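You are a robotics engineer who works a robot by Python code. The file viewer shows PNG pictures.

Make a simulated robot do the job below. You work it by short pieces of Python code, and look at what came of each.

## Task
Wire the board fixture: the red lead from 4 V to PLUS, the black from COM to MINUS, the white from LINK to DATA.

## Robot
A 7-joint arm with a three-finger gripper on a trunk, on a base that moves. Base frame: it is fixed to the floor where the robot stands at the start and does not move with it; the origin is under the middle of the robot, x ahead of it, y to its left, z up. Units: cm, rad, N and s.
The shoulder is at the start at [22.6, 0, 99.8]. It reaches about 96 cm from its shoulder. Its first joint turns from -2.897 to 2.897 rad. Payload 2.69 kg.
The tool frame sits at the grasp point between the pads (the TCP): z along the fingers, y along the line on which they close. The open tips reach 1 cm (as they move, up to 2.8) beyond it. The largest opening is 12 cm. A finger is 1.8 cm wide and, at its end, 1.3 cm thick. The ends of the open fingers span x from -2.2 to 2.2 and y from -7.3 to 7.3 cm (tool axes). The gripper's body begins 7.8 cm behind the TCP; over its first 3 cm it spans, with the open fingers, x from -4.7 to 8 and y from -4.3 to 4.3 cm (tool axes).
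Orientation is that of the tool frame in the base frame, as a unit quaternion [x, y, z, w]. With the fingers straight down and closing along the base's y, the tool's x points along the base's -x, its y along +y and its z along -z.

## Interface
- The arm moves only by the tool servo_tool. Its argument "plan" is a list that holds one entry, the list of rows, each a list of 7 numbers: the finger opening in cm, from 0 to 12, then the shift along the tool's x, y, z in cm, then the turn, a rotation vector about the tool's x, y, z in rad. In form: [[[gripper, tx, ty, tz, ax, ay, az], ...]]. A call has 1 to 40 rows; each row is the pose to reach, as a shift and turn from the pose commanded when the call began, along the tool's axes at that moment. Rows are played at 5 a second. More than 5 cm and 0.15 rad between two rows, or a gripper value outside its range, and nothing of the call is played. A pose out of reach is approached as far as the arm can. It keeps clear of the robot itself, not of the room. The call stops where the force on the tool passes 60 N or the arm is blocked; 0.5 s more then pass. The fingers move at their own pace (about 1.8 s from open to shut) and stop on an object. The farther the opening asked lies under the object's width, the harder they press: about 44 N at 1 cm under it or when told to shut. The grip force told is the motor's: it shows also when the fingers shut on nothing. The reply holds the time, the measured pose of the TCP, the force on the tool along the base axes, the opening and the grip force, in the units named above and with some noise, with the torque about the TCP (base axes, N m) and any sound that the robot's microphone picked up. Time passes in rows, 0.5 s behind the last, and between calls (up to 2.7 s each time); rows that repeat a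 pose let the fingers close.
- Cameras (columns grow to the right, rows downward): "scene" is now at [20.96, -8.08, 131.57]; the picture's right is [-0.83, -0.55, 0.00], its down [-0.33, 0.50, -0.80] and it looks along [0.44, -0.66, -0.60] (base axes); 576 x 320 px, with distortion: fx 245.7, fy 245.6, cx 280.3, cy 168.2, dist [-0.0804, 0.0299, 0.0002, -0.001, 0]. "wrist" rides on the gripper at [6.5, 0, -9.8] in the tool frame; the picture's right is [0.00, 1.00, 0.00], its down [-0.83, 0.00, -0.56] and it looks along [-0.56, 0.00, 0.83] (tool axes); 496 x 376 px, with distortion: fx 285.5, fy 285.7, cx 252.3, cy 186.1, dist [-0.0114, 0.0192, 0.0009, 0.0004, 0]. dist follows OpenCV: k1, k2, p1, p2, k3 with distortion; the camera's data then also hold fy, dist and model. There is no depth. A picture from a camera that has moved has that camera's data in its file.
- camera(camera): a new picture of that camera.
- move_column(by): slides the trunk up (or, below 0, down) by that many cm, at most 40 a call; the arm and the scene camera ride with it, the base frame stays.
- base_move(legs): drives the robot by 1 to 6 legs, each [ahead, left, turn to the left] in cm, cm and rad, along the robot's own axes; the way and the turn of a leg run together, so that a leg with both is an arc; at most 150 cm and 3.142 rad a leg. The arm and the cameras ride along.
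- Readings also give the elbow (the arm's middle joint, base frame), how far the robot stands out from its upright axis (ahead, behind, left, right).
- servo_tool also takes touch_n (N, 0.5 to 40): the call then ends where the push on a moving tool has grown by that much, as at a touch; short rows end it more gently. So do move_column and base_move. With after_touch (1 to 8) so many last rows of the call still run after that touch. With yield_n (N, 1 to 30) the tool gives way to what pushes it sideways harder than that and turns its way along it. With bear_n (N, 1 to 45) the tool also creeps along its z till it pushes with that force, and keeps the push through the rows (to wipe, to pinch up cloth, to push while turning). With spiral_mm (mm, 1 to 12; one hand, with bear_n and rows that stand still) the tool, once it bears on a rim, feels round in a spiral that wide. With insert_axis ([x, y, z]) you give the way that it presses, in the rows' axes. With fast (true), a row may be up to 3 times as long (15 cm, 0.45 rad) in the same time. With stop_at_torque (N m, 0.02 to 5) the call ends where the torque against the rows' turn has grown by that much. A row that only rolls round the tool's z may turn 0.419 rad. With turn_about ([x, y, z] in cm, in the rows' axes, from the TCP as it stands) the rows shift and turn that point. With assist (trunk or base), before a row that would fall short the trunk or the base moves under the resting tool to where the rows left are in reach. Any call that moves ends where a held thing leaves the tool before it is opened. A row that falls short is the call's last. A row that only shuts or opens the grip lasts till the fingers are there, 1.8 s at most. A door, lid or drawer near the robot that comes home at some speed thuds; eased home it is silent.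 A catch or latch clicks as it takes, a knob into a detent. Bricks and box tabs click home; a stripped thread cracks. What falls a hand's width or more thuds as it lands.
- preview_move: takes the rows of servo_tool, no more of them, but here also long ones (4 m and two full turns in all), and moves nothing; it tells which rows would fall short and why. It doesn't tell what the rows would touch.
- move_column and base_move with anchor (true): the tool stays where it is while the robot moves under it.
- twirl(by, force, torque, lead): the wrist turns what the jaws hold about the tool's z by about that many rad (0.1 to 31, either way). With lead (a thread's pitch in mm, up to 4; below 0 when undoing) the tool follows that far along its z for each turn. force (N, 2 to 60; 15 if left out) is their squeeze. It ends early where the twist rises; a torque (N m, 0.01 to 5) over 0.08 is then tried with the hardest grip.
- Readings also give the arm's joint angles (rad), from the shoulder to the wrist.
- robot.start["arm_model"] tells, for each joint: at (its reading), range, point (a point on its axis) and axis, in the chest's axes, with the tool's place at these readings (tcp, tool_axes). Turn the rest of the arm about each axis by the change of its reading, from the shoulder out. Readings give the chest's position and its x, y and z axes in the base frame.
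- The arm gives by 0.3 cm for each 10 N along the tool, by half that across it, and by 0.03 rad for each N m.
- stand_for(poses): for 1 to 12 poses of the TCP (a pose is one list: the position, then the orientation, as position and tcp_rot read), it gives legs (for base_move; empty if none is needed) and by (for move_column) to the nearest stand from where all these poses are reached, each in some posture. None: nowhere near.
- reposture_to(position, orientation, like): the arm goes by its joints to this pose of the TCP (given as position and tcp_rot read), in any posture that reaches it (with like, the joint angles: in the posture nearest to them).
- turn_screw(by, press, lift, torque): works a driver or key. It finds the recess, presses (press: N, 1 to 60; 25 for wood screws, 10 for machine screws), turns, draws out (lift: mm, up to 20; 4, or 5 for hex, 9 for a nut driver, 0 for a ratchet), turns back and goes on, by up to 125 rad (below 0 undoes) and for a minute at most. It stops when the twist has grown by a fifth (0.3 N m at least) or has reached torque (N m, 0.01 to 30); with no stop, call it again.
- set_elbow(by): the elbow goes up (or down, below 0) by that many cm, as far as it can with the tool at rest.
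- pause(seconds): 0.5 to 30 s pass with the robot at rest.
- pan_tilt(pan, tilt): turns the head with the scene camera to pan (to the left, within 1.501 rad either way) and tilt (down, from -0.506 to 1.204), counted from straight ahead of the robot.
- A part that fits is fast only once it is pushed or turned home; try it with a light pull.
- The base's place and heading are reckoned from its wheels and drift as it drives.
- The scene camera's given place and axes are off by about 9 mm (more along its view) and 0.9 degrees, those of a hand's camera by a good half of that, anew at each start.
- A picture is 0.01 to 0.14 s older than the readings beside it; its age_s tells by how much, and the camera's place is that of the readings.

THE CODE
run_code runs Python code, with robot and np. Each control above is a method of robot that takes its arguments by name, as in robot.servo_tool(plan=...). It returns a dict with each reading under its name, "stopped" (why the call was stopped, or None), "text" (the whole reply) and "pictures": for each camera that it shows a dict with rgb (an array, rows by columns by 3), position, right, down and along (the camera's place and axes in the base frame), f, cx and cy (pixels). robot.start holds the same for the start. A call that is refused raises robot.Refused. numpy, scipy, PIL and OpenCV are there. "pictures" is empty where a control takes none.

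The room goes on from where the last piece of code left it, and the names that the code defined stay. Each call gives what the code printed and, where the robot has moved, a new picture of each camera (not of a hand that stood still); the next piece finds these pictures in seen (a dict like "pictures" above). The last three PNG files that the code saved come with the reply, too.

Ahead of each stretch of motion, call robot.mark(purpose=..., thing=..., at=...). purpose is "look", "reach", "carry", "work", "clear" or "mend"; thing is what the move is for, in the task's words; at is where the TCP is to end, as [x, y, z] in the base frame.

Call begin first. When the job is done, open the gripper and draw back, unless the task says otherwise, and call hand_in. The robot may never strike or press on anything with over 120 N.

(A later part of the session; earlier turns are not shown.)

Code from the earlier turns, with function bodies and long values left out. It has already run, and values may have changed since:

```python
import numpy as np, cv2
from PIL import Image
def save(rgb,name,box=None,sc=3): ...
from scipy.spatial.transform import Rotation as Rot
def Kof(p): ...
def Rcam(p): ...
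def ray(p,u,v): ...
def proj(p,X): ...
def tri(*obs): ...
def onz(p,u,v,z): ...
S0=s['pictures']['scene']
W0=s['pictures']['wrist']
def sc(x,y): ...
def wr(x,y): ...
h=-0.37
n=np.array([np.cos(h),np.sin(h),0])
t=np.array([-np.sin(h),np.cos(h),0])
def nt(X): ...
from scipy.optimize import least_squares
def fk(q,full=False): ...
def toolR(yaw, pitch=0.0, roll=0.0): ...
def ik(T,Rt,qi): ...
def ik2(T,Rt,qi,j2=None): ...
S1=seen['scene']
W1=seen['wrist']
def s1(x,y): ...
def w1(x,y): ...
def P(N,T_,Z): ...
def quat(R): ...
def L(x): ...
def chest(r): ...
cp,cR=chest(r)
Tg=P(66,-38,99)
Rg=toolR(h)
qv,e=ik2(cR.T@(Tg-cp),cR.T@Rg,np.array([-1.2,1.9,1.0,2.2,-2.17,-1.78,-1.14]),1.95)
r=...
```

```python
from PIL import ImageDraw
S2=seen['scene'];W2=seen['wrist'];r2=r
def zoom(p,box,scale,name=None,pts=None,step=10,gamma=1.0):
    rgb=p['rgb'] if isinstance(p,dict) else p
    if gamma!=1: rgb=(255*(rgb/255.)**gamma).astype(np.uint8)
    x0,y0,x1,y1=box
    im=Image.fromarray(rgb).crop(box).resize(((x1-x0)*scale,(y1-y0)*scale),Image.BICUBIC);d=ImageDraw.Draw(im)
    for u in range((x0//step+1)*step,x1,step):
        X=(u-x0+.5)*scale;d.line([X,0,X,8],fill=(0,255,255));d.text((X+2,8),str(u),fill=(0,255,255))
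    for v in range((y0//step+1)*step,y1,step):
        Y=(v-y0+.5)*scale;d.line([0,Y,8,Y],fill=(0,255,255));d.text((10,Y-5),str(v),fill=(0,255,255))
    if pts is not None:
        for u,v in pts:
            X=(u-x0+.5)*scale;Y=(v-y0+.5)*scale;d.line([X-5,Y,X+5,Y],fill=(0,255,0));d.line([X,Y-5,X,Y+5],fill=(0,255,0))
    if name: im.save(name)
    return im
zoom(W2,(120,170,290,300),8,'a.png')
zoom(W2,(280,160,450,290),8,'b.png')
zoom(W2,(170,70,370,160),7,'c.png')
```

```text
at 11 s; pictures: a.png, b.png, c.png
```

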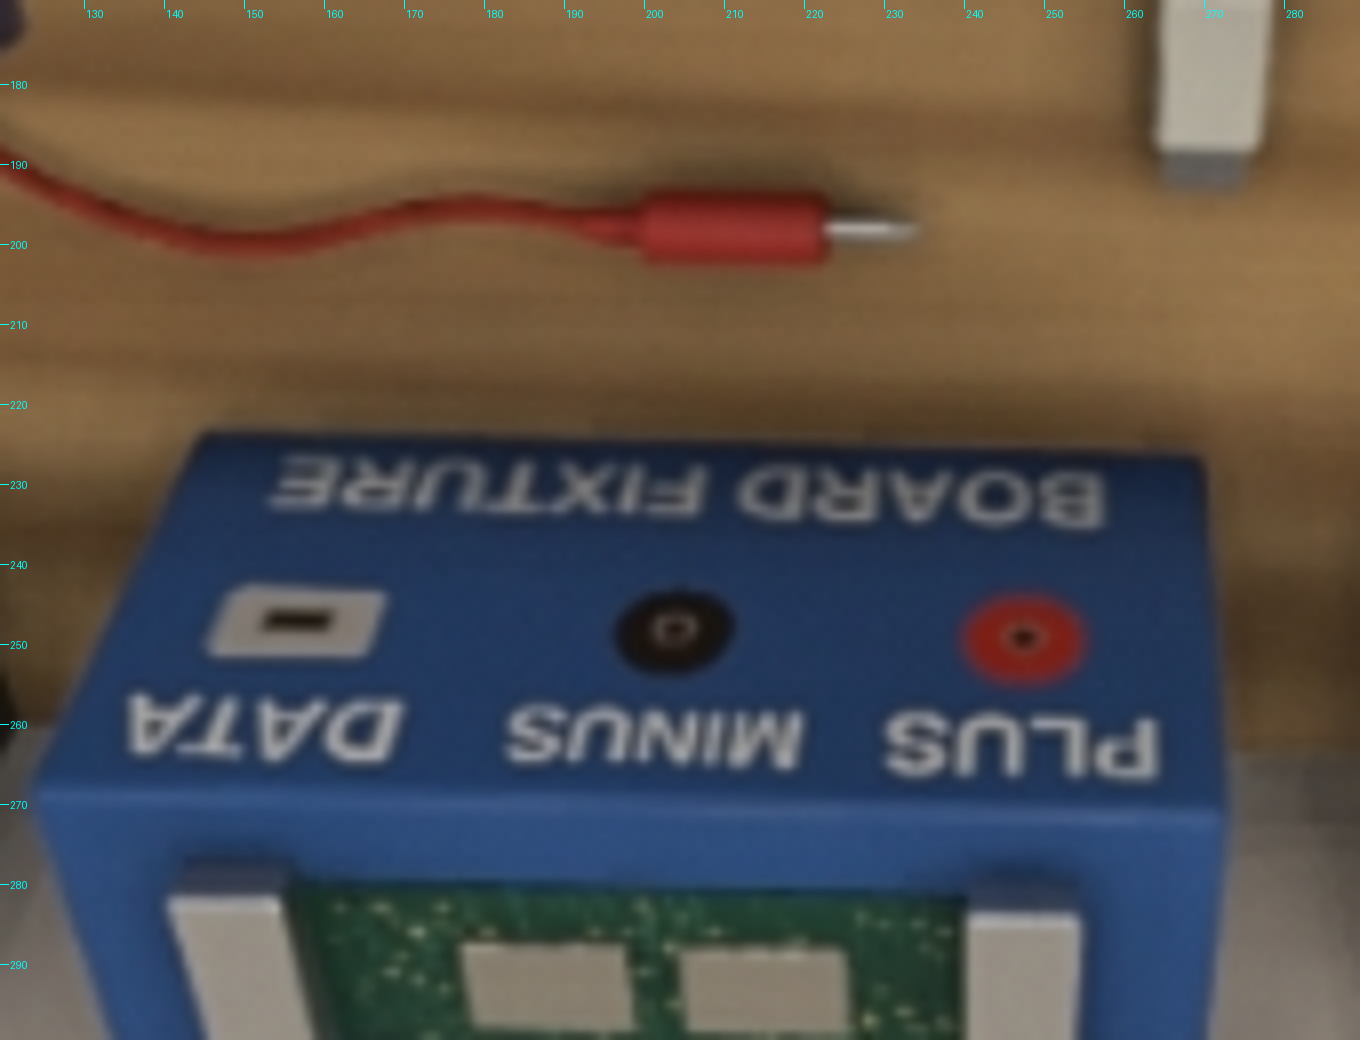

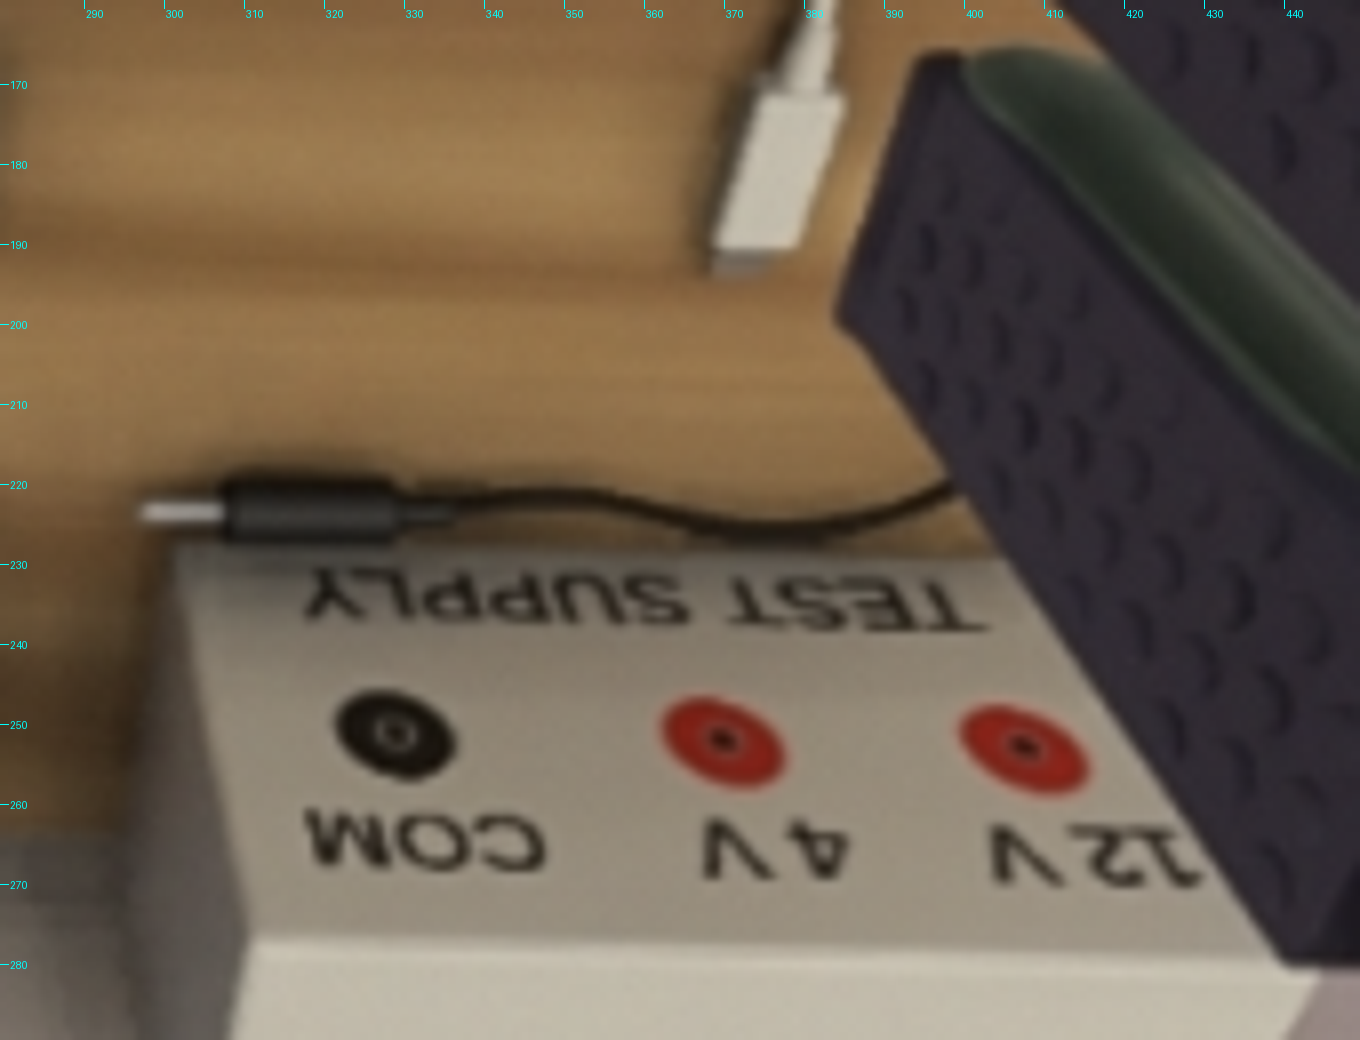

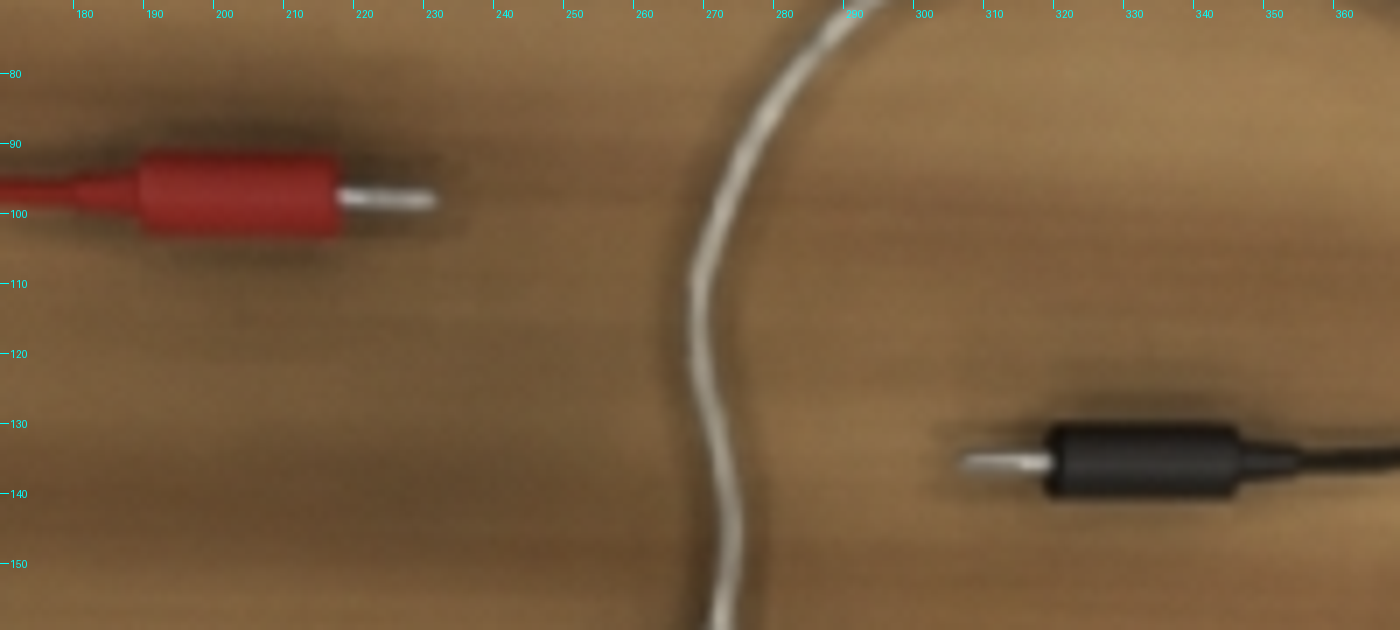

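```python
zoom(S2,(255,145,395,265),9,'a.png')
OBS={}
def ob(name,p,u,v): OBS.setdefault(name,[]).append((p,u,v))
def obs_(name,*l):
    for o in l: ob(name,*o)
def za(x,y): return (W2,120+x/8-.5,170+y/8-.5)
def zb(x,y): return (W2,280+x/8-.5,160+y/8-.5)
def zc(x,y): return (W2,170+x/7-.5,70+y/7-.5)
obs_('12V',sc(409,396),wr(466,801),s1(205,325),zb(1025,747))
obs_('4V',sc(476,372),wr(412,788),s1(322,326),zb(724,740))
obs_('COM',sc(545,347),wr(349,774),s1(449,328),zb(395,733))
obs_('PLUS',sc(673,300),wr(219,744),s1(708,334),za(1024,638))
obs_('MINUS',sc(735,277),s1(846,336),w1(988,731),za(675,629))
obs_('DATA',sc(800,257),s1(997,339),w1(821,726),za(297,621))
obs_('red1',sc(768,355),wr(186,650),s1(830,497),w1(1008,547),za(735,228))
obs_('red2',sc(878,449),s1(824,794),zc(240,195))
obs_('blk1',sc(668,496),wr(385,625),s1(428,686),zc(1143,462))
obs_('blk2',sc(570,396),wr(360,722),s1(478,418),zb(310,512))
obs_('wB',sc(536,484),wr(448,692),s1(288,552),zb(780,172))
obs_('fixBL',sc(645,362),wr(282,706),s1(640,410),w1(1160,627),za(1202,456))
obs_('fixBR',sc(830,293),s1(1063,414),w1(696,612),za(202,433))
obs_('supTR',sc(578,280),s1(514,252),zb(252,942))
for k,v in OBS.items():
    X,e=tri(*v);print(k,nt(X),e)
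print()
for k,v in OBS.items():
    vv=[o for o in v if o[0] is W1 or o[0] is W2]
    if len(vv)>1: X,e=tri(*vv);print(k,nt(X),e)
print({a:b for a,b in W2.items() if a!='rgb'})
```

```text
12V [ 86.388 -18.195  83.384] [0.41, 0.58, 0.34, 0.02]
4V [ 86.421 -22.89   83.282] [0.39, 0.54, 0.31, 0.04]
COM [ 86.404 -28.049  83.234] [0.41, 0.57, 0.37, 0.1]
PLUS [ 86.269 -38.313  83.176] [0.48, 0.52, 0.34, 0.16]
MINUS [ 85.588 -43.378  83.889] [0.45, 0.07, 0.14, 0.48]
DATA [ 85.414 -49.177  83.871] [0.41, 0.1, 0.15, 0.44]
red1 [ 80.458 -42.749  80.107] [0.5, 0.6, 0.14, 0.31, 0.18]
red2 [ 68.279 -42.705  79.643] [0.33, 0.1, 0.23]
blk1 [ 72.342 -28.974  79.479] [0.41, 0.36, 0.2, 0.12]
blk2 [ 85.138 -28.815  79.376] [0.41, 0.45, 0.28, 0.08]
wB [ 78.171 -22.664  79.494] [0.38, 0.43, 0.27, 0.05]
fixBL [ 85.421 -35.241  79.631] [0.4, 0.63, 0.12, 0.31, 0.21]
fixBR [ 85.333 -52.082  79.642] [0.33, 0.18, 0.13, 0.32]
supTR [ 86.423 -30.886  87.474] [0.39, 0.19, 0.31]

MINUS [ 84.845 -43.663  84.317] [0.08, 0.08]
DATA [ 84.776 -49.351  84.273] [0.08, 0.08]
red1 [ 80.017 -42.833  80.639] [0.03, 0.03]
fixBL [ 84.902 -35.517  80.26 ] [0.03, 0.03]
fixBR [ 84.857 -52.15   79.944] [0.08, 0.08]
{'position': array([ 41.72, -56.93, 108.66]), 'right': array([0.355, 0.935, 0.   ]), 'down': array([ 0.777, -0.295,  0.556]), 'along': array([ 0.519, -0.197, -0.831]), 'f': 285.5, 'cx': 252.3, 'cy': 186.1, 'fy': 285.7, 'dist': array([-0.011,  0.019,  0.001,  0.   ,  0.   ]), 'model': 'radial', 'age_s': 0.043}
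at 11 s; pictures: a.png
```

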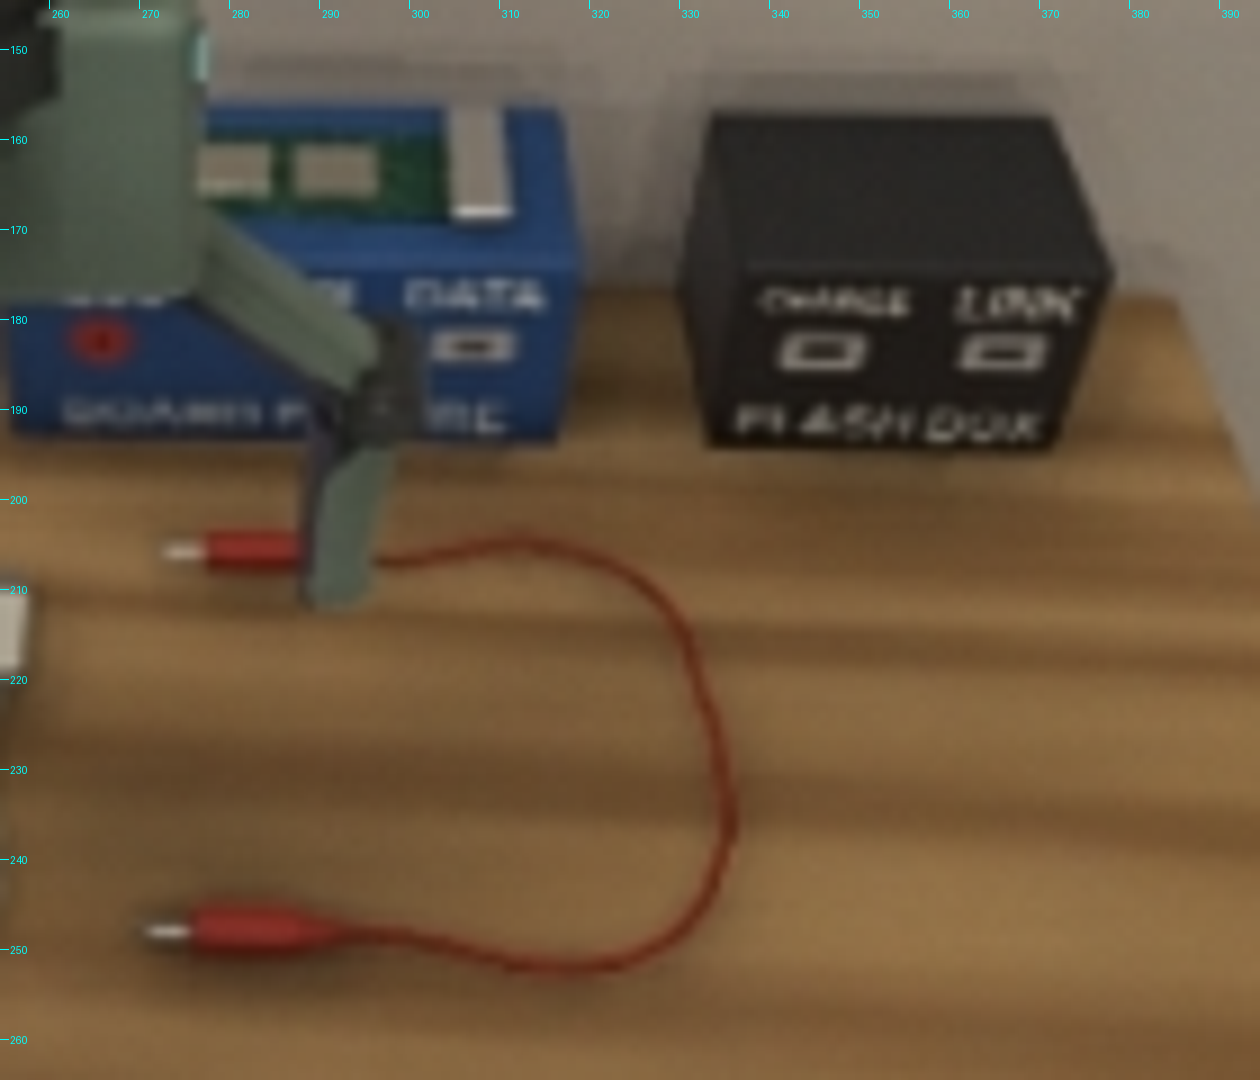

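```python
def s2(x,y): return (S2,255+x/9-.5,145+y/9-.5)
obs_('LINK',sc(958,198),w1(358,711),s2(1003,353))
obs_('CHARGE',sc(906,215),w1(517,716),s2(822,351))
obs_('fixTR',s1(1082,270),s2(582,262),za(32,792))
obs_('fixTL',s1(629,266),za(1226,815))
obs_('flashBL',sc(877,270),w1(565,607),s2(706,447))
obs_('flashBR',sc(980,235),w1(266,601),s2(1052,449))
for p_,k_,st in [(S0,'s',0),(W0,'w',0),(S1,'s',1),(W1,'w',1),(S2,'s',1),(W2,'w',1)]: p_['kind']=k_;p_['stand']=st
CAL={'w':np.zeros(6),'s':np.zeros(6),'b':np.zeros(3)}
def corr(p,cal=None,extra=None):
    cal=cal or CAL;c=cal[p.get('kind','w')]
    R=Rcam(p);U,_,Vt=np.linalg.svd(R);R=U@Vt
    pos=np.array(p['position'],float)+R@c[:3];R=R@Rot.from_rotvec(c[3:]).as_matrix()
    if p.get('stand',1)==0:
        Rz=Rot.from_euler('z',cal['b'][2]).as_matrix();pos=Rz@pos+[cal['b'][0],cal['b'][1],0];R=Rz@R
    if extra is not None:
        pos=pos+extra[:3];R=Rot.from_rotvec(extra[3:]).as_matrix()@R
    q=dict(p);q.update(position=pos,right=R[:,0],down=R[:,1],along=R[:,2]);return q
GROUPS=[(['12V','4V','COM','PLUS','MINUS','DATA','LINK','CHARGE'],2,0.05),(['red1','red2','blk1','blk2'],2,0.05),(['fixBL','fixBR','flashBL','flashBR'],2,0.1),(['fixTL','fixTR'],2,.1)]
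def BA(verbose=True,extra_res=None):
    global CAL,PT,EX
    names=list(OBS);pics=[]
    for k in names:
        for o in OBS[k]:
            if not any(o[0] is x for x in pics): pics.append(o[0])
    idx={id(p):i for i,p in enumerate(pics)}
    by=[[] for _ in pics]
    for j,k in enumerate(names):
        for o in OBS[k]:
            nn=cv2.undistortPoints(np.array([[[o[1],o[2]]]],float),Kof(o[0]),np.array(o[0]['dist'],float))[0,0]
            by[idx[id(o[0])]].append((j,nn[0],nn[1]))
    by=[np.array(b) for b in by]
    X0=np.array([tri(*[(corr(o[0]),o[1],o[2]) for o in OBS[k]])[0] for k in names])
    npic=len(pics)
    def un(x): return {'w':x[:6],'s':x[6:12],'b':x[12:15]},x[15:15+6*npic].reshape(-1,6),x[15+6*npic:].reshape(-1,3)
    def f(x,parts=False):
        cal,ex,X=un(x);res=[];pr=[]
        for i,p in enumerate(pics):
            q=corr(p,cal,ex[i]);Xc=(X[by[i][:,0].astype(int)]-q['position'])@Rcam(q)
            e=(Xc[:,:2]/Xc[:,2:]-by[i][:,1:])*p['f'];pr.append(e);res.append(e.ravel()/0.5)
        if parts: return pr
        res+= [cal['w'][:3]/0.35,cal['w'][3:]/0.006,cal['s'][:3]/0.6,cal['s'][3:]/0.01,cal['b']/[1,1,.02],(ex/[.04,.04,.04,.002,.002,.002]).ravel()]
        D=dict(zip(names,X))
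        for g,ax,sg in GROUPS:
            z=np.array([D[k][ax] for k in g if k in D]);res.append((z-z.mean())/sg)
        res.append((D['fixTL']-D['fixBL'])[:2]/.1);res.append((D['fixTR']-D['fixBR'])[:2]/.1)
        if extra_res: res.append(extra_res(D,cal))
        return np.concatenate(res)
    x0=np.r_[CAL['w'],CAL['s'],CAL['b'],np.zeros(6*npic),X0.ravel()]
    R_=least_squares(f,x0,loss='soft_l1',f_scale=2.)
    CAL,ex,X=un(R_.x);PT=dict(zip(names,X));EX={id(p):ex[i] for i,p in enumerate(pics)}
    sd=np.sqrt(np.diag(np.linalg.inv(R_.jac.T@R_.jac)));cs,_,xs=un(sd)
    if verbose:
        print('cal',CAL);print('sd',cs['w'])
        print('rms',[round(float(np.sqrt((e**2).mean())),2) for e in f(R_.x,True)])
        for k,x_,s_ in zip(names,X,xs): print(k,nt(x_),s_)
BA()
```

```text
cal {'w': array([-0.019,  0.371,  0.065, -0.001, -0.007, -0.003]), 's': array([ 0.041, -0.097,  0.98 ,  0.001,  0.008,  0.006]), 'b': array([-0.079, -0.541,  0.005])}
sd [0.244 0.288 0.298 0.004 0.003 0.003]
rms [0.27, 0.22, 0.18, 0.12, 0.12, 0.15]
12V [ 86.027 -18.974  84.117] [0.328 0.276 0.4  ]
4V [ 85.959 -23.583  84.107] [0.317 0.269 0.4  ]
COM [ 85.887 -28.639  84.112] [0.307 0.264 0.401]
PLUS [ 85.692 -38.624  84.117] [0.29  0.266 0.401]
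MINUS [ 85.589 -43.939  84.107] [0.281 0.276 0.401]
DATA [ 85.464 -49.694  84.115] [0.274 0.284 0.399]
red1 [ 80.759 -43.175  80.321] [0.271 0.262 0.41 ]
red2 [ 68.332 -43.014  80.292] [0.239 0.244 0.412]
blk1 [ 72.312 -29.502  80.298] [0.264 0.251 0.41 ]
blk2 [ 84.744 -29.368  80.289] [0.31  0.263 0.411]
wB [ 78.05  -23.332  80.279] [0.302 0.264 0.422]
fixBL [ 85.714 -35.721  79.854] [0.304 0.266 0.423]
fixBR [ 85.492 -52.559  79.837] [0.275 0.287 0.411]
supTR [ 85.827 -31.503  88.106] [0.378 0.265 0.436]
LINK [ 85.22  -65.528  84.11 ] [0.31  0.296 0.399]
CHARGE [ 85.339 -60.085  84.11 ] [0.305 0.291 0.4  ]
fixTR [ 85.517 -52.543  87.424] [0.277 0.291 0.389]
fixTL [ 85.72  -35.718  87.427] [0.31  0.265 0.397]
flashBL [ 85.384 -57.32   79.859] [0.318 0.291 0.419]
flashBR [ 85.212 -68.181  79.882] [0.329 0.303 0.417]
at 11 s; pictures: none, as the robot has not moved
```

```python
h=-0.3874
n=np.array([np.cos(h),np.sin(h),0]);t=np.array([-np.sin(h),np.cos(h),0])
for k,v in PT.items(): print(k,nt(v))
zoom(W2,(0,120,140,270),7,'a.png',gamma=0.7)
zoom(W2,(370,95,496,295),6,'b.png',gamma=0.7)
zoom(S0,(325,100,440,270),7,'c.png',gamma=0.8)
C2=corr(W2)
for nme,o in [('r1 rear',za(640,229)),('r1 front',za(827,229)),('r1 tip',za(922,231)),('r1 relief',za(572,223)),('r1 e1',za(735,191)),('r1 e2',za(735,265)),('r2 rear',zc(138,193)),('r2 front',zc(341,196)),('r2 tip',zc(438,201)),('r2 e1',zc(240,152)),('r2 e2',zc(240,237)),('b1 rear',zc(1238,461)),('b1 front',zc(1050,462)),('b1 tip',zc(960,462)),('b2 rear',zb(398,512)),('b2 front',zb(224,512)),('b2 tip',zb(138,512))]:
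    print(nme,nt(onz(C2,o[1],o[2],80.3)))
red=[(191.5,197.5),(178,195.5),(165,197.5),(150,200),(135,197),(120,188.5),(105,168),(95,148),(90,130),(90,112),(93,98),(103,90),(118,87),(135,89),(155,94),(170,96),(180,97)]
Xr=np.array([nt(onz(C2,u,v,80)) for u,v in red]);print(Xr[:,:2].T,np.linalg.norm(np.diff(Xr,axis=0),axis=1).sum())
```

```text
12V [ 86.344 -17.474  84.117]
4V [ 86.357 -22.084  84.107]
COM [ 86.373 -27.14   84.112]
PLUS [ 86.351 -37.127  84.117]
MINUS [ 86.341 -42.443  84.107]
DATA [ 86.316 -48.2    84.115]
red1 [ 81.498 -41.763  80.321]
red2 [ 69.07  -41.819  80.292]
blk1 [ 72.814 -28.239  80.298]
blk2 [ 85.242 -27.89   80.289]
wB [ 78.444 -21.97   80.279]
fixBL [ 86.323 -34.224  79.854]
fixBR [ 86.393 -51.064  79.837]
supTR [ 86.362 -30.005  88.106]
LINK [ 86.347 -64.035  84.11 ]
CHARGE [ 86.371 -58.591  84.11 ]
fixTR [ 86.418 -51.047  87.424]
fixTL [ 86.329 -34.221  87.427]
flashBL [ 86.369 -55.825  79.859]
flashBR [ 86.386 -66.688  79.882]
r1 rear [ 81.571 -43.234  80.3  ]
r1 front [ 81.487 -40.333  80.3  ]
r1 tip [ 81.483 -38.862  80.3  ]
r1 relief [ 81.486 -44.28   80.3  ]
r1 e1 [ 80.807 -41.719  80.3  ]
r1 e2 [ 82.228 -41.799  80.3  ]
r2 rear [ 69.084 -43.276  80.3  ]
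r2 front [ 69.056 -40.381  80.3  ]
r2 tip [ 69.092 -38.999  80.3  ]
r2 e1 [ 68.471 -41.779  80.3  ]
r2 e2 [ 69.682 -41.864  80.3  ]
b1 rear [ 72.754 -26.801  80.3  ]
b1 front [ 72.851 -29.674  80.3  ]
b1 tip [ 72.889 -31.052  80.3  ]
b2 rear [ 85.215 -26.48   80.3  ]
b2 front [ 85.301 -29.334  80.3  ]
b2 tip [ 85.343 -30.746  80.3  ]
[[ 81.725  81.464  81.821  82.267  81.85   80.604  77.723  75.142  72.99   70.981  69.508  68.681  68.349  68.503  68.949  69.113  69.189]
 [-44.296 -45.955 -47.627 -49.586 -51.394 -52.982 -54.066 -54.508 -54.438 -53.85  -53.117 -51.887 -50.317 -48.667 -46.753 -45.271 -44.273]] 30.06164648297623
at 11 s; pictures: a.png, b.png, c.png
```

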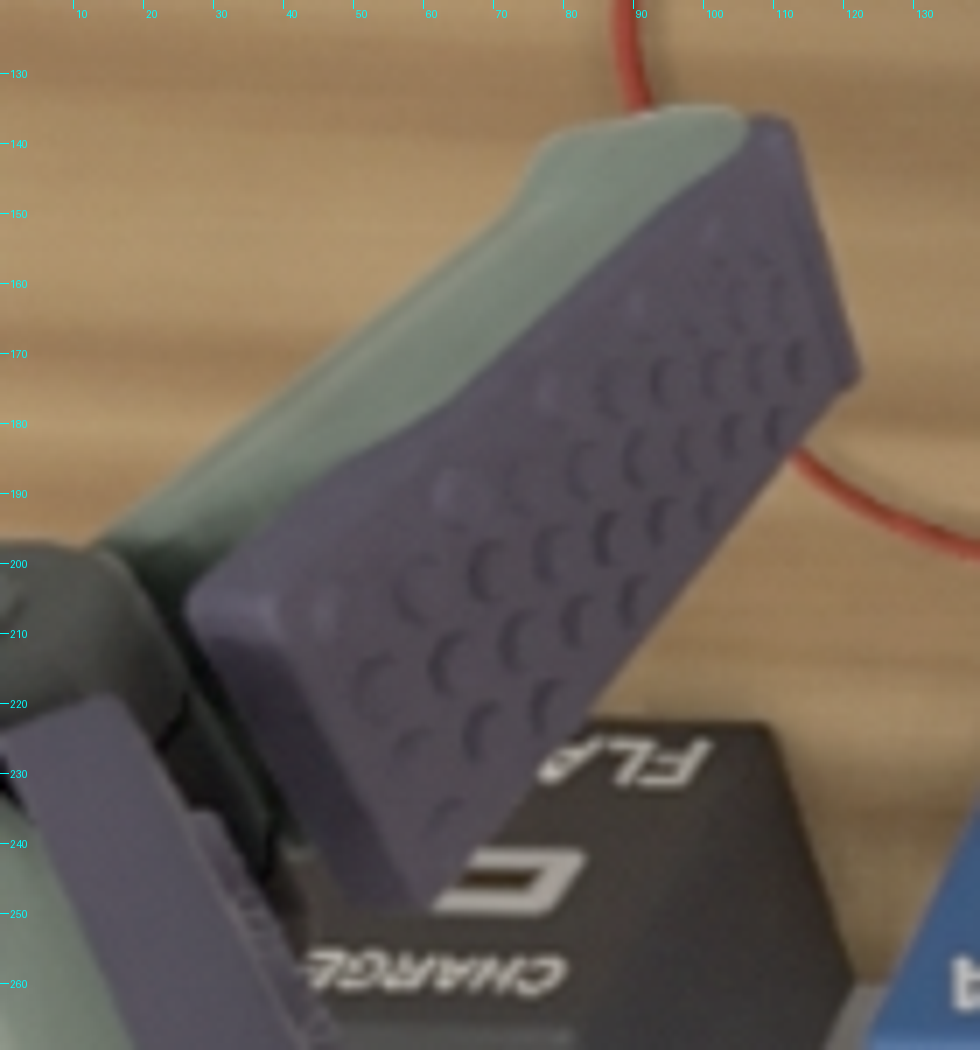

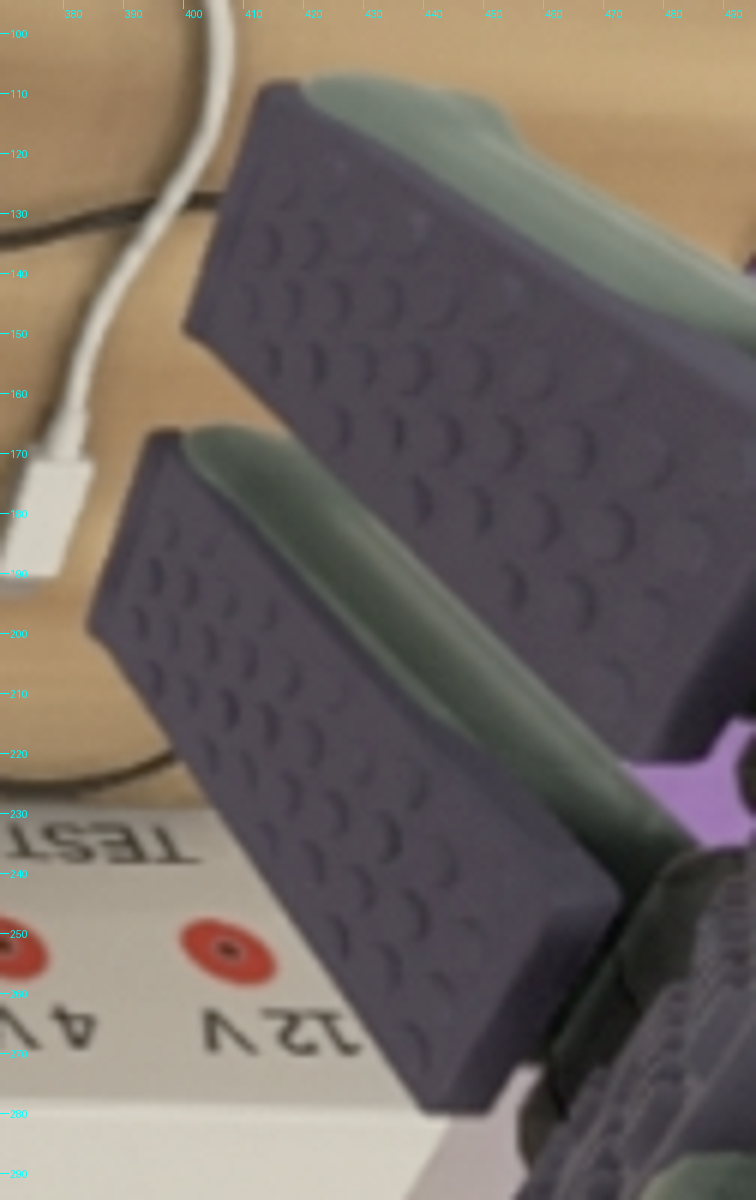

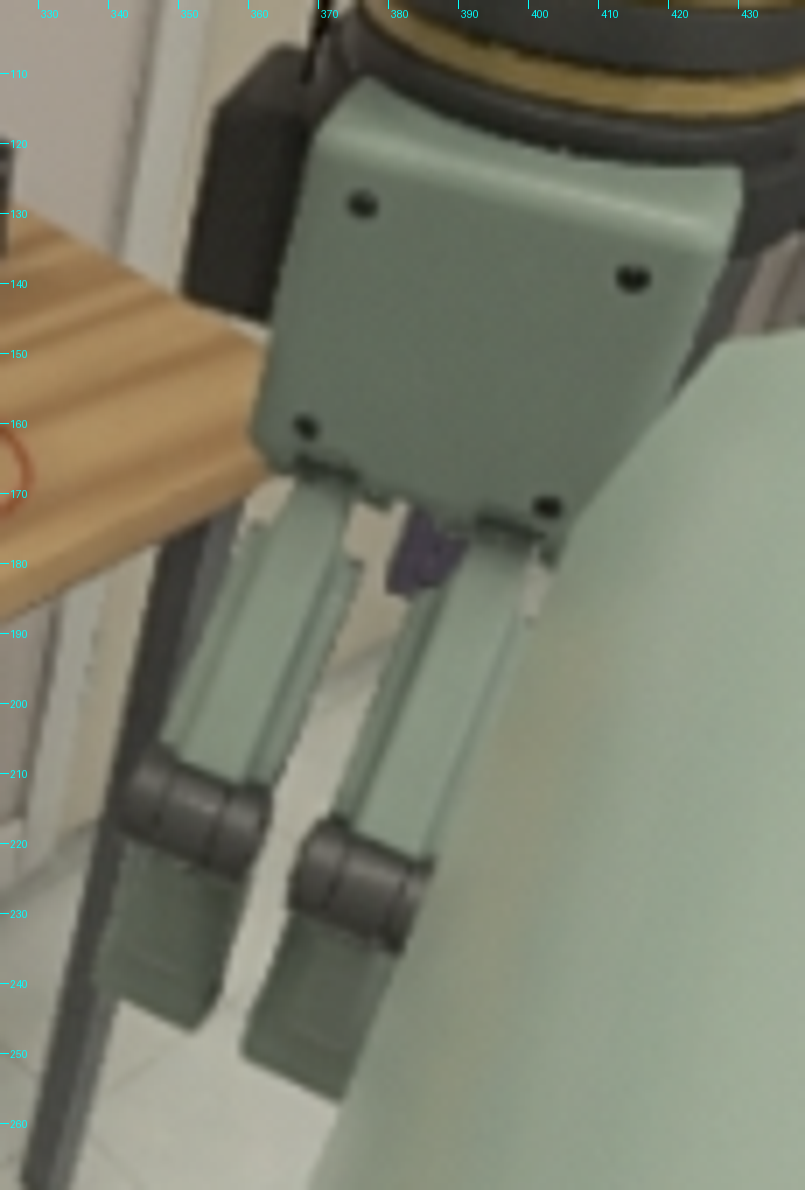

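```python
def toolcam(cal=True):
    p=dict(W2);al=np.array([-0.5548,0,0.8320]);p.update(position=np.array([6.5,0,-9.8]),right=np.array([0,1.,0]),down=np.array([-al[2],0,al[0]]),along=al,kind='w',stand=1)
    return corr(p) if cal else p
def ony(p,u,v,y):
    o,d=ray(p,u,v);return o+d*(y-o[1])/d[1]
Rt2=Rot.from_quat(r2['tcp_rot']).as_matrix();print(Rt2.T@(W2['position']-np.array(r2['position'])),Rt2.T@W2['along'])
F12=[('thumb tip near',(112.5,136.3),-6),('thumb tip far',(122.3,173.5),-6),('thumb base far',(60.5,249.3),-6),('thumb base near',(39,205),-6),('A tip near',(412.5,108),6),('A tip far',(399.7,149.3),6),('B tip near',(394,166.2),6),('B tip far',(383.7,199.2),6),('B base far',(439.7,279.7),6),('B base near',(461,243),6)]
for cal in (False,True):
    TC=toolcam(cal);print(TC['position'])
    for nme,px,y in F12: print(nme,ony(TC,*px,y))
```

```text
[ 6.386  0.055 -9.802] [-0.555  0.006  0.832]
[ 6.5  0.  -9.8]
thumb tip near [ 1.499 -6.     1.554]
thumb tip far [-0.309 -6.     1.463]
thumb base far [-0.088 -6.    -3.473]
thumb base near [ 1.611 -6.    -3.418]
A tip near [3.011 6.    0.709]
A tip far [1.309 6.    0.689]
B tip near [0.504 6.    0.715]
B tip far [-1.221  6.     0.706]
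B base far [-1.064  6.    -3.848]
B base near [ 0.585  6.    -3.869]
[ 6.155 -0.019 -9.951]
thumb tip near [ 1.237 -6.     1.143]
thumb tip far [-0.537 -6.     1.05 ]
thumb base far [-0.355 -6.    -3.756]
thumb base near [ 1.323 -6.    -3.698]
A tip near [2.586 6.    0.784]
A tip far [0.853 6.    0.764]
B tip near [0.032 6.    0.791]
B tip far [-1.726  6.     0.783]
B base far [-1.515  6.    -3.89 ]
B base near [ 0.156  6.    -3.911]
at 11 s; pictures: none, as the robot has not moved
```

```python
TC0=toolcam(False)
FK=[((112.5,136.3),(0.87,-6,1.0)),((122.3,173.5),(-0.87,-6,1.0)),((412.5,108),(2.17,6,1.0)),((399.7,149.3),(0.43,6,1.0)),((394,166.2),(-0.43,6,1.0)),((383.7,199.2),(-2.17,6,1.0))]
def fres(D,cal):
    q=corr(TC0,cal);E=[]
    pts=np.array([ony(q,*px,X[1]) for px,X in FK]);ref=np.array([X for px,X in FK]);d=pts-ref
    b=np.array([ony(q,60.5,249.3,-6),ony(q,39,205,-6),ony(q,439.7,279.7,6),ony(q,461,243,6)])
    return np.r_[d[:,0]/0.06,(d[:,2]-d[:,2].mean())/0.04,d[:,2].mean()/0.12,(b[:,2]-b[:,2].mean())/0.06]
BA(extra_res=fres);print(fres(None,CAL))
TC=toolcam();print(TC['position'])
for nme,px,y in F12: print(nme,ony(TC,*px,y))
```

```text
cal {'w': array([-0.108,  0.677,  0.324,  0.   , -0.006, -0.006]), 's': array([ 0.13 , -0.244,  1.322,  0.001,  0.006,  0.004]), 'b': array([-0.041, -0.609,  0.005])}
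sd [0.043 0.078 0.097 0.003 0.003 0.002]
rms [0.27, 0.22, 0.18, 0.12, 0.12, 0.15]
12V [ 86.573 -17.525  84.067] [0.239 0.139 0.23 ]
4V [ 86.599 -22.123  84.057] [0.227 0.126 0.231]
COM [ 86.631 -27.167  84.062] [0.215 0.119 0.231]
PLUS [ 86.639 -37.134  84.067] [0.194 0.131 0.232]
MINUS [ 86.642 -42.438  84.058] [0.181 0.147 0.231]
DATA [ 86.636 -48.185  84.065] [0.17  0.164 0.228]
red1 [ 81.799 -41.774  80.287] [0.167 0.134 0.247]
red2 [ 69.405 -41.868  80.258] [0.107 0.101 0.252]
blk1 [ 73.104 -28.294  80.264] [0.146 0.104 0.249]
blk2 [ 85.493 -27.921  80.255] [0.223 0.124 0.251]
wB [ 78.698 -22.028  80.249] [0.21  0.125 0.268]
fixBL [ 86.596 -34.237  79.811] [0.212 0.129 0.263]
fixBR [ 86.721 -51.047  79.787] [0.171 0.173 0.246]
supTR [ 86.608 -30.032  88.069] [0.319 0.12  0.293]
LINK [ 86.711 -64.003  84.057] [0.212 0.191 0.229]
CHARGE [ 86.717 -58.563  84.058] [0.21  0.179 0.23 ]
fixTR [ 86.747 -51.024  87.371] [0.174 0.182 0.217]
fixTL [ 86.604 -34.234  87.378] [0.221 0.122 0.23 ]
flashBL [ 86.71  -55.802  79.806] [0.226 0.18  0.258]
flashBR [ 86.764 -66.658  79.825] [0.232 0.205 0.257]
[ 0.658  0.434 -0.079 -0.324  0.183 -0.427  1.212 -0.848  0.153 -0.482  0.15  -0.184 -0.107 -0.38   0.457  0.125 -0.202]
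[ 5.757 -0.108 -9.906]
thumb tip near [ 0.909 -6.     1.036]
thumb tip far [-0.844 -6.     0.953]
thumb base far [-0.674 -6.    -3.785]
thumb base near [ 0.985 -6.    -3.735]
A tip near [2.165 6.    0.993]
A tip far [0.411 6.    0.968]
B tip near [-0.419  6.     0.993]
B tip far [-2.196  6.     0.98 ]
B base far [-1.985  6.    -3.755]
B base near [-0.298  6.    -3.775]
at 11 s; pictures: none, as the robot has not moved
```

```python
Rc_t=Rcam(TC0);pc_t=np.array([6.5,0,-9.8])
def tcp_from_cam(p):
    R=Rcam(p);U,_,Vt=np.linalg.svd(R);R=U@Vt;Rt=R@Rc_t.T
    return np.array(p['position'])-Rt@pc_t,Rt
def ang(R,yaw=0):
    return Rot.from_matrix(Rot.from_euler('z',-h).as_matrix()@R@toolR(h+yaw).T@Rot.from_euler('z',h).as_matrix()).as_rotvec()
print(nt(Tg),ang(Rg))
for i in range(4):
    rr=robot.camera(camera='wrist');p=rr['pictures']['wrist'];T_,R_=tcp_from_cam(p)
    print(rr.get('t'),nt(T_),ang(R_),'|',nt(np.array(rr['position'])) if 'position' in rr else None,ang(Rot.from_quat(rr['tcp_rot']).as_matrix()) if 'tcp_rot' in rr else None)
print(rr['text'])
```

```text
[ 66.651 -36.846  99.   ] [0.    0.    0.017]
None [ 66.645 -36.791  98.867] [ 0.    -0.001  0.024] | None None
None [ 66.645 -36.791  98.867] [ 0.    -0.001  0.024] | None None
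None [ 66.645 -36.791  98.867] [ 0.    -0.001  0.024] | None None
None [ 66.645 -36.791  98.867] [ 0.    -0.001  0.024] | None None
taken
at 11 s; pictures: none, as the robot has not moved
```

```python
from scipy.spatial.transform import Slerp
from scipy.interpolate import PchipInterpolator
def wpic(k=4):
    ps=[robot.camera(camera='wrist')['pictures']['wrist'] for _ in range(k)]
    p=dict(ps[-1]);p['rgb']=np.mean([x['rgb'].astype(float) for x in ps],0).round().astype(np.uint8);p['kind']='w';p['stand']=1
    p['T'],p['R']=tcp_from_cam(p);return p
def spic(k=4):
    ps=[robot.camera(camera='scene')['pictures']['scene'] for _ in range(k)]
    p=dict(ps[-1]);p['rgb']=np.mean([x['rgb'].astype(float) for x in ps],0).round().astype(np.uint8);p['kind']='s';p['stand']=1;return p
def now():
    return tcp_from_cam(robot.camera(camera='wrist')['pictures']['wrist'])
def state(yaw=0):
    T_,R_=now();print('tcp',nt(T_),'ang',ang(R_,yaw))
def rel(T0,R0,T,R,g): return [float(g)]+L(R0.T@(T-T0))+L(Rot.from_matrix(R0.T@R).as_rotvec())
def path_rows(wps,g,v=3.0,w=0.125,start=None,hold=0,ease=True):
    # wps: list of (pos,R); g: opening or function of progress; smooth curve, eased at both ends
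    T0,R0=start or now()
    Ps=np.array([T0]+[p for p,_ in wps]);Rs=Rot.from_matrix([R0]+[R for _,R in wps])
    seg=[max(np.linalg.norm(Ps[i+1]-Ps[i])/v,(Rs[i].inv()*Rs[i+1]).magnitude()/w,1e-3) for i in range(len(wps))]
    u=np.r_[0,np.cumsum(seg)];Q=np.array([nt(p) for p in Ps]);fp=PchipInterpolator(u,Q);fr=Slerp(u,Rs)
    N=int(np.ceil(u[-1]+(2 if ease else 0)));wt=np.ones(N)
    if ease and N>=5: wt[[0,-1]]=0.35;wt[[1,-2]]=0.75
    us=np.minimum(np.cumsum(wt)/wt.sum()*u[-1],u[-1])
    rows=[rel(T0,R0,P(*fp(x)),fr(x).as_matrix(),g(x/u[-1]) if callable(g) else g) for x in us]
    return rows+[rows[-1]]*hold
def short(r):
    print('t',r['t'],'stop',r['stopped'],'F(n,t,z)',nt(np.array(r['force'])),'M',nt(np.array(r['ft_torque'])),'gap',r['finger_gap'],'gf',r['gripper_force'],'q',r['joint angles'],'base',r['robot x, y, heading'])
    for l in r['text'].split('\n'):
        if l.split(':')[0] not in ('t','position','tcp_rot','force','ft_torque','finger_gap','gripper_force','joint angles','elbow','trunk travel left (down, up)','robot x, y, heading','stands out','chest position','chest axes','head pan, tilt'): print('  >',l)
def go(wps,g,yaw=0,v=3.0,w=0.125,hold=0,ease=True,**kw):
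    global r
    rows=path_rows(wps,g,v,w,hold=hold,ease=ease);r=robot.servo_tool(plan=[rows],**kw);short(r);state(yaw);return r
Y=np.pi/2
wps=[(P(80.3,-42.5,92),toolR(h+Y*0.88)),(P(81.8,-42.75,86.3),toolR(h+Y))]
rows=path_rows(wps,2.8);print(len(rows));print(robot.preview_move(plan=[rows])['text'])
robot.mark(purpose='reach',thing='red lead',at=L(P(81.8,-42.75,82.7)))
go(wps,2.8,Y)
W3=wpic();zoom(W3,(130,40,380,330),4,'a.png',gamma=0.8)
```

```text
15
every row is in reach
t 14.7 stop None F(n,t,z) [-0.85  -0.563 -0.5  ] M [ 0.016  0.039 -0.01 ] gap 2.75 gf 0.1 q [-0.948, 1.885, 1.517, 1.932, -1.885, -1.515, -2.515] base [-3.38, -44.87, -0.353]
  > joints allow a turn about the tool's z of: [5.585, -0.524]
tcp [ 81.661 -43.057  86.39 ] ang [ 0.006  0.005 -0.003]
at 15 s; pictures: scene, wrist, a.png
```

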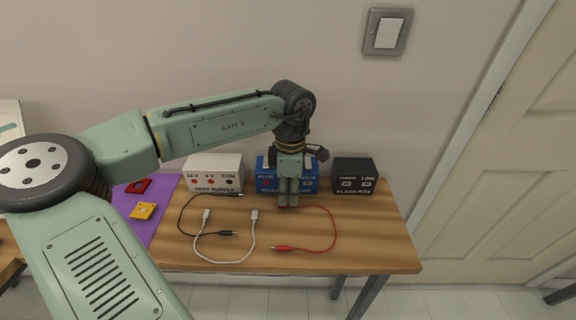

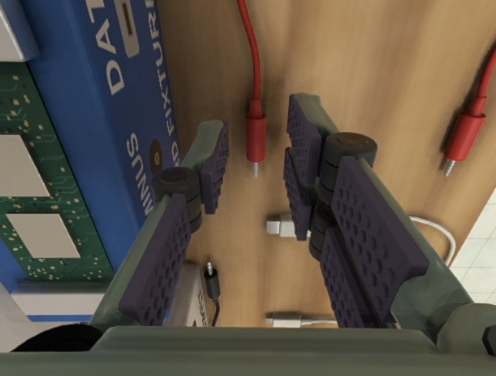

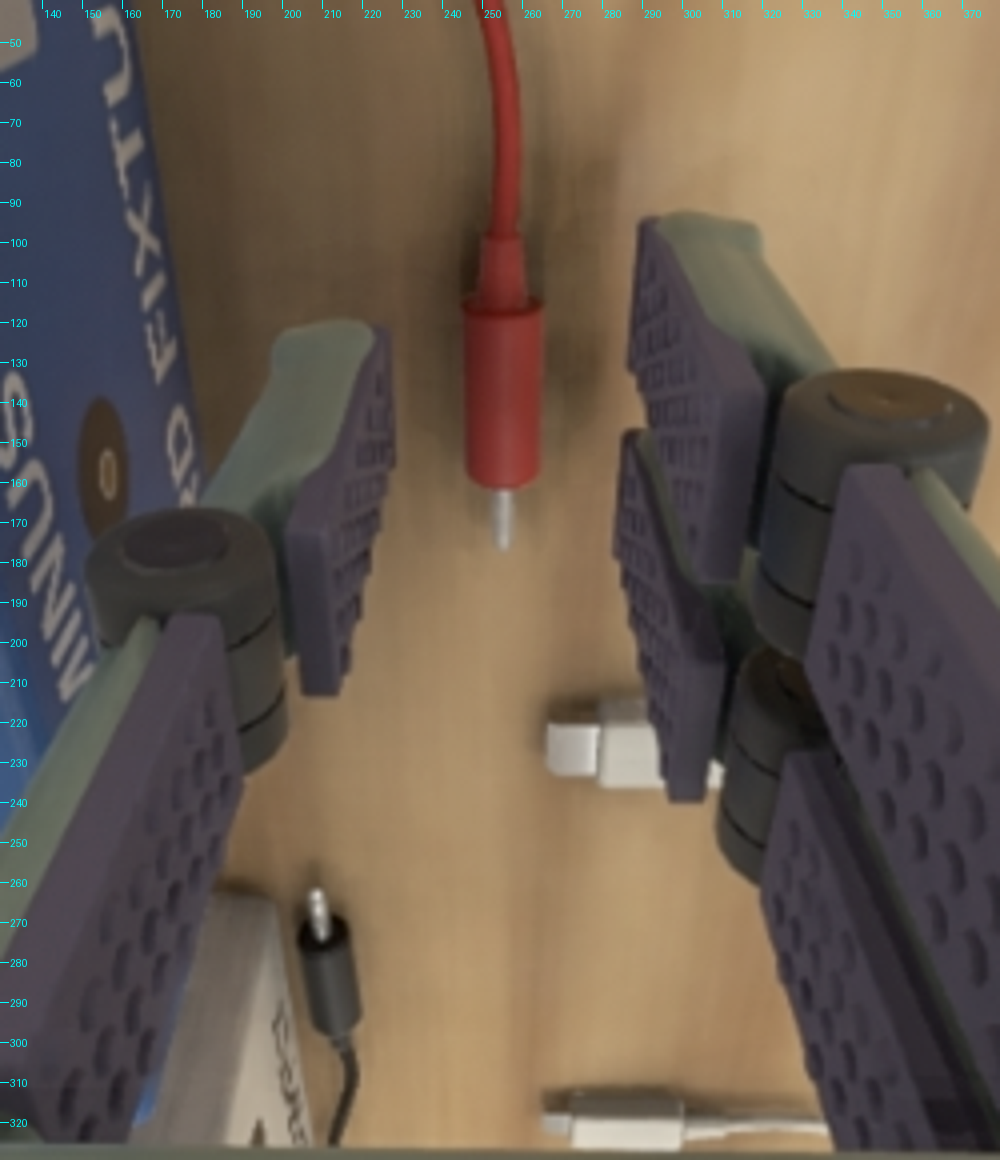

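```python
zoom(W3,(215,85,305,190),10,'a.png',gamma=0.8)
zoom(W3,(420,60,496,190),8,'b.png',gamma=0.8)
zoom(W3,(100,0,200,200),6,'c.png',gamma=0.7)
TC=toolcam()
for nme,px,y in [('thumb near',(227,121.5),-1.375),('thumb far',(228,156.5),-1.375),('A near',(289.5,93.7),1.375),('A far',(286.3,131.5),1.375),('B near',(285,147),1.375),('B far',(282.7,178.5),1.375)]:
    print(nme,ony(TC,*px,y))
def onx(p,u,v,x):
    o,d=ray(p,u,v);return o+d*(x-o[0])/d[0]
for nme,px,x in [('thumb near',(227,121.3),.88),('thumb far',(228,156.5),-.86),('A near',(289.5,93.7),2.17),('A far',(286.3,131.5),.42),('B near',(285,147),-.42),('B far',(282.7,178.5),-2.19)]:
    print(nme,onx(TC,*px,x))
```

```text
thumb near [ 0.93  -1.375  2.697]
thumb far [-0.702 -1.375  2.347]
A near [2.306 1.375 2.362]
A far [0.517 1.375 2.54 ]
B near [-0.314  1.375  2.617]
B far [-2.125  1.375  2.643]
thumb near [ 0.88  -1.39   2.854]
thumb far [-0.86  -1.406  2.646]
A near [2.17  1.433 2.846]
A far [0.42  1.403 2.771]
B near [-0.42   1.401  2.837]
B far [-2.19   1.387  2.747]
at 15 s; pictures: a.png, b.png, c.png
```

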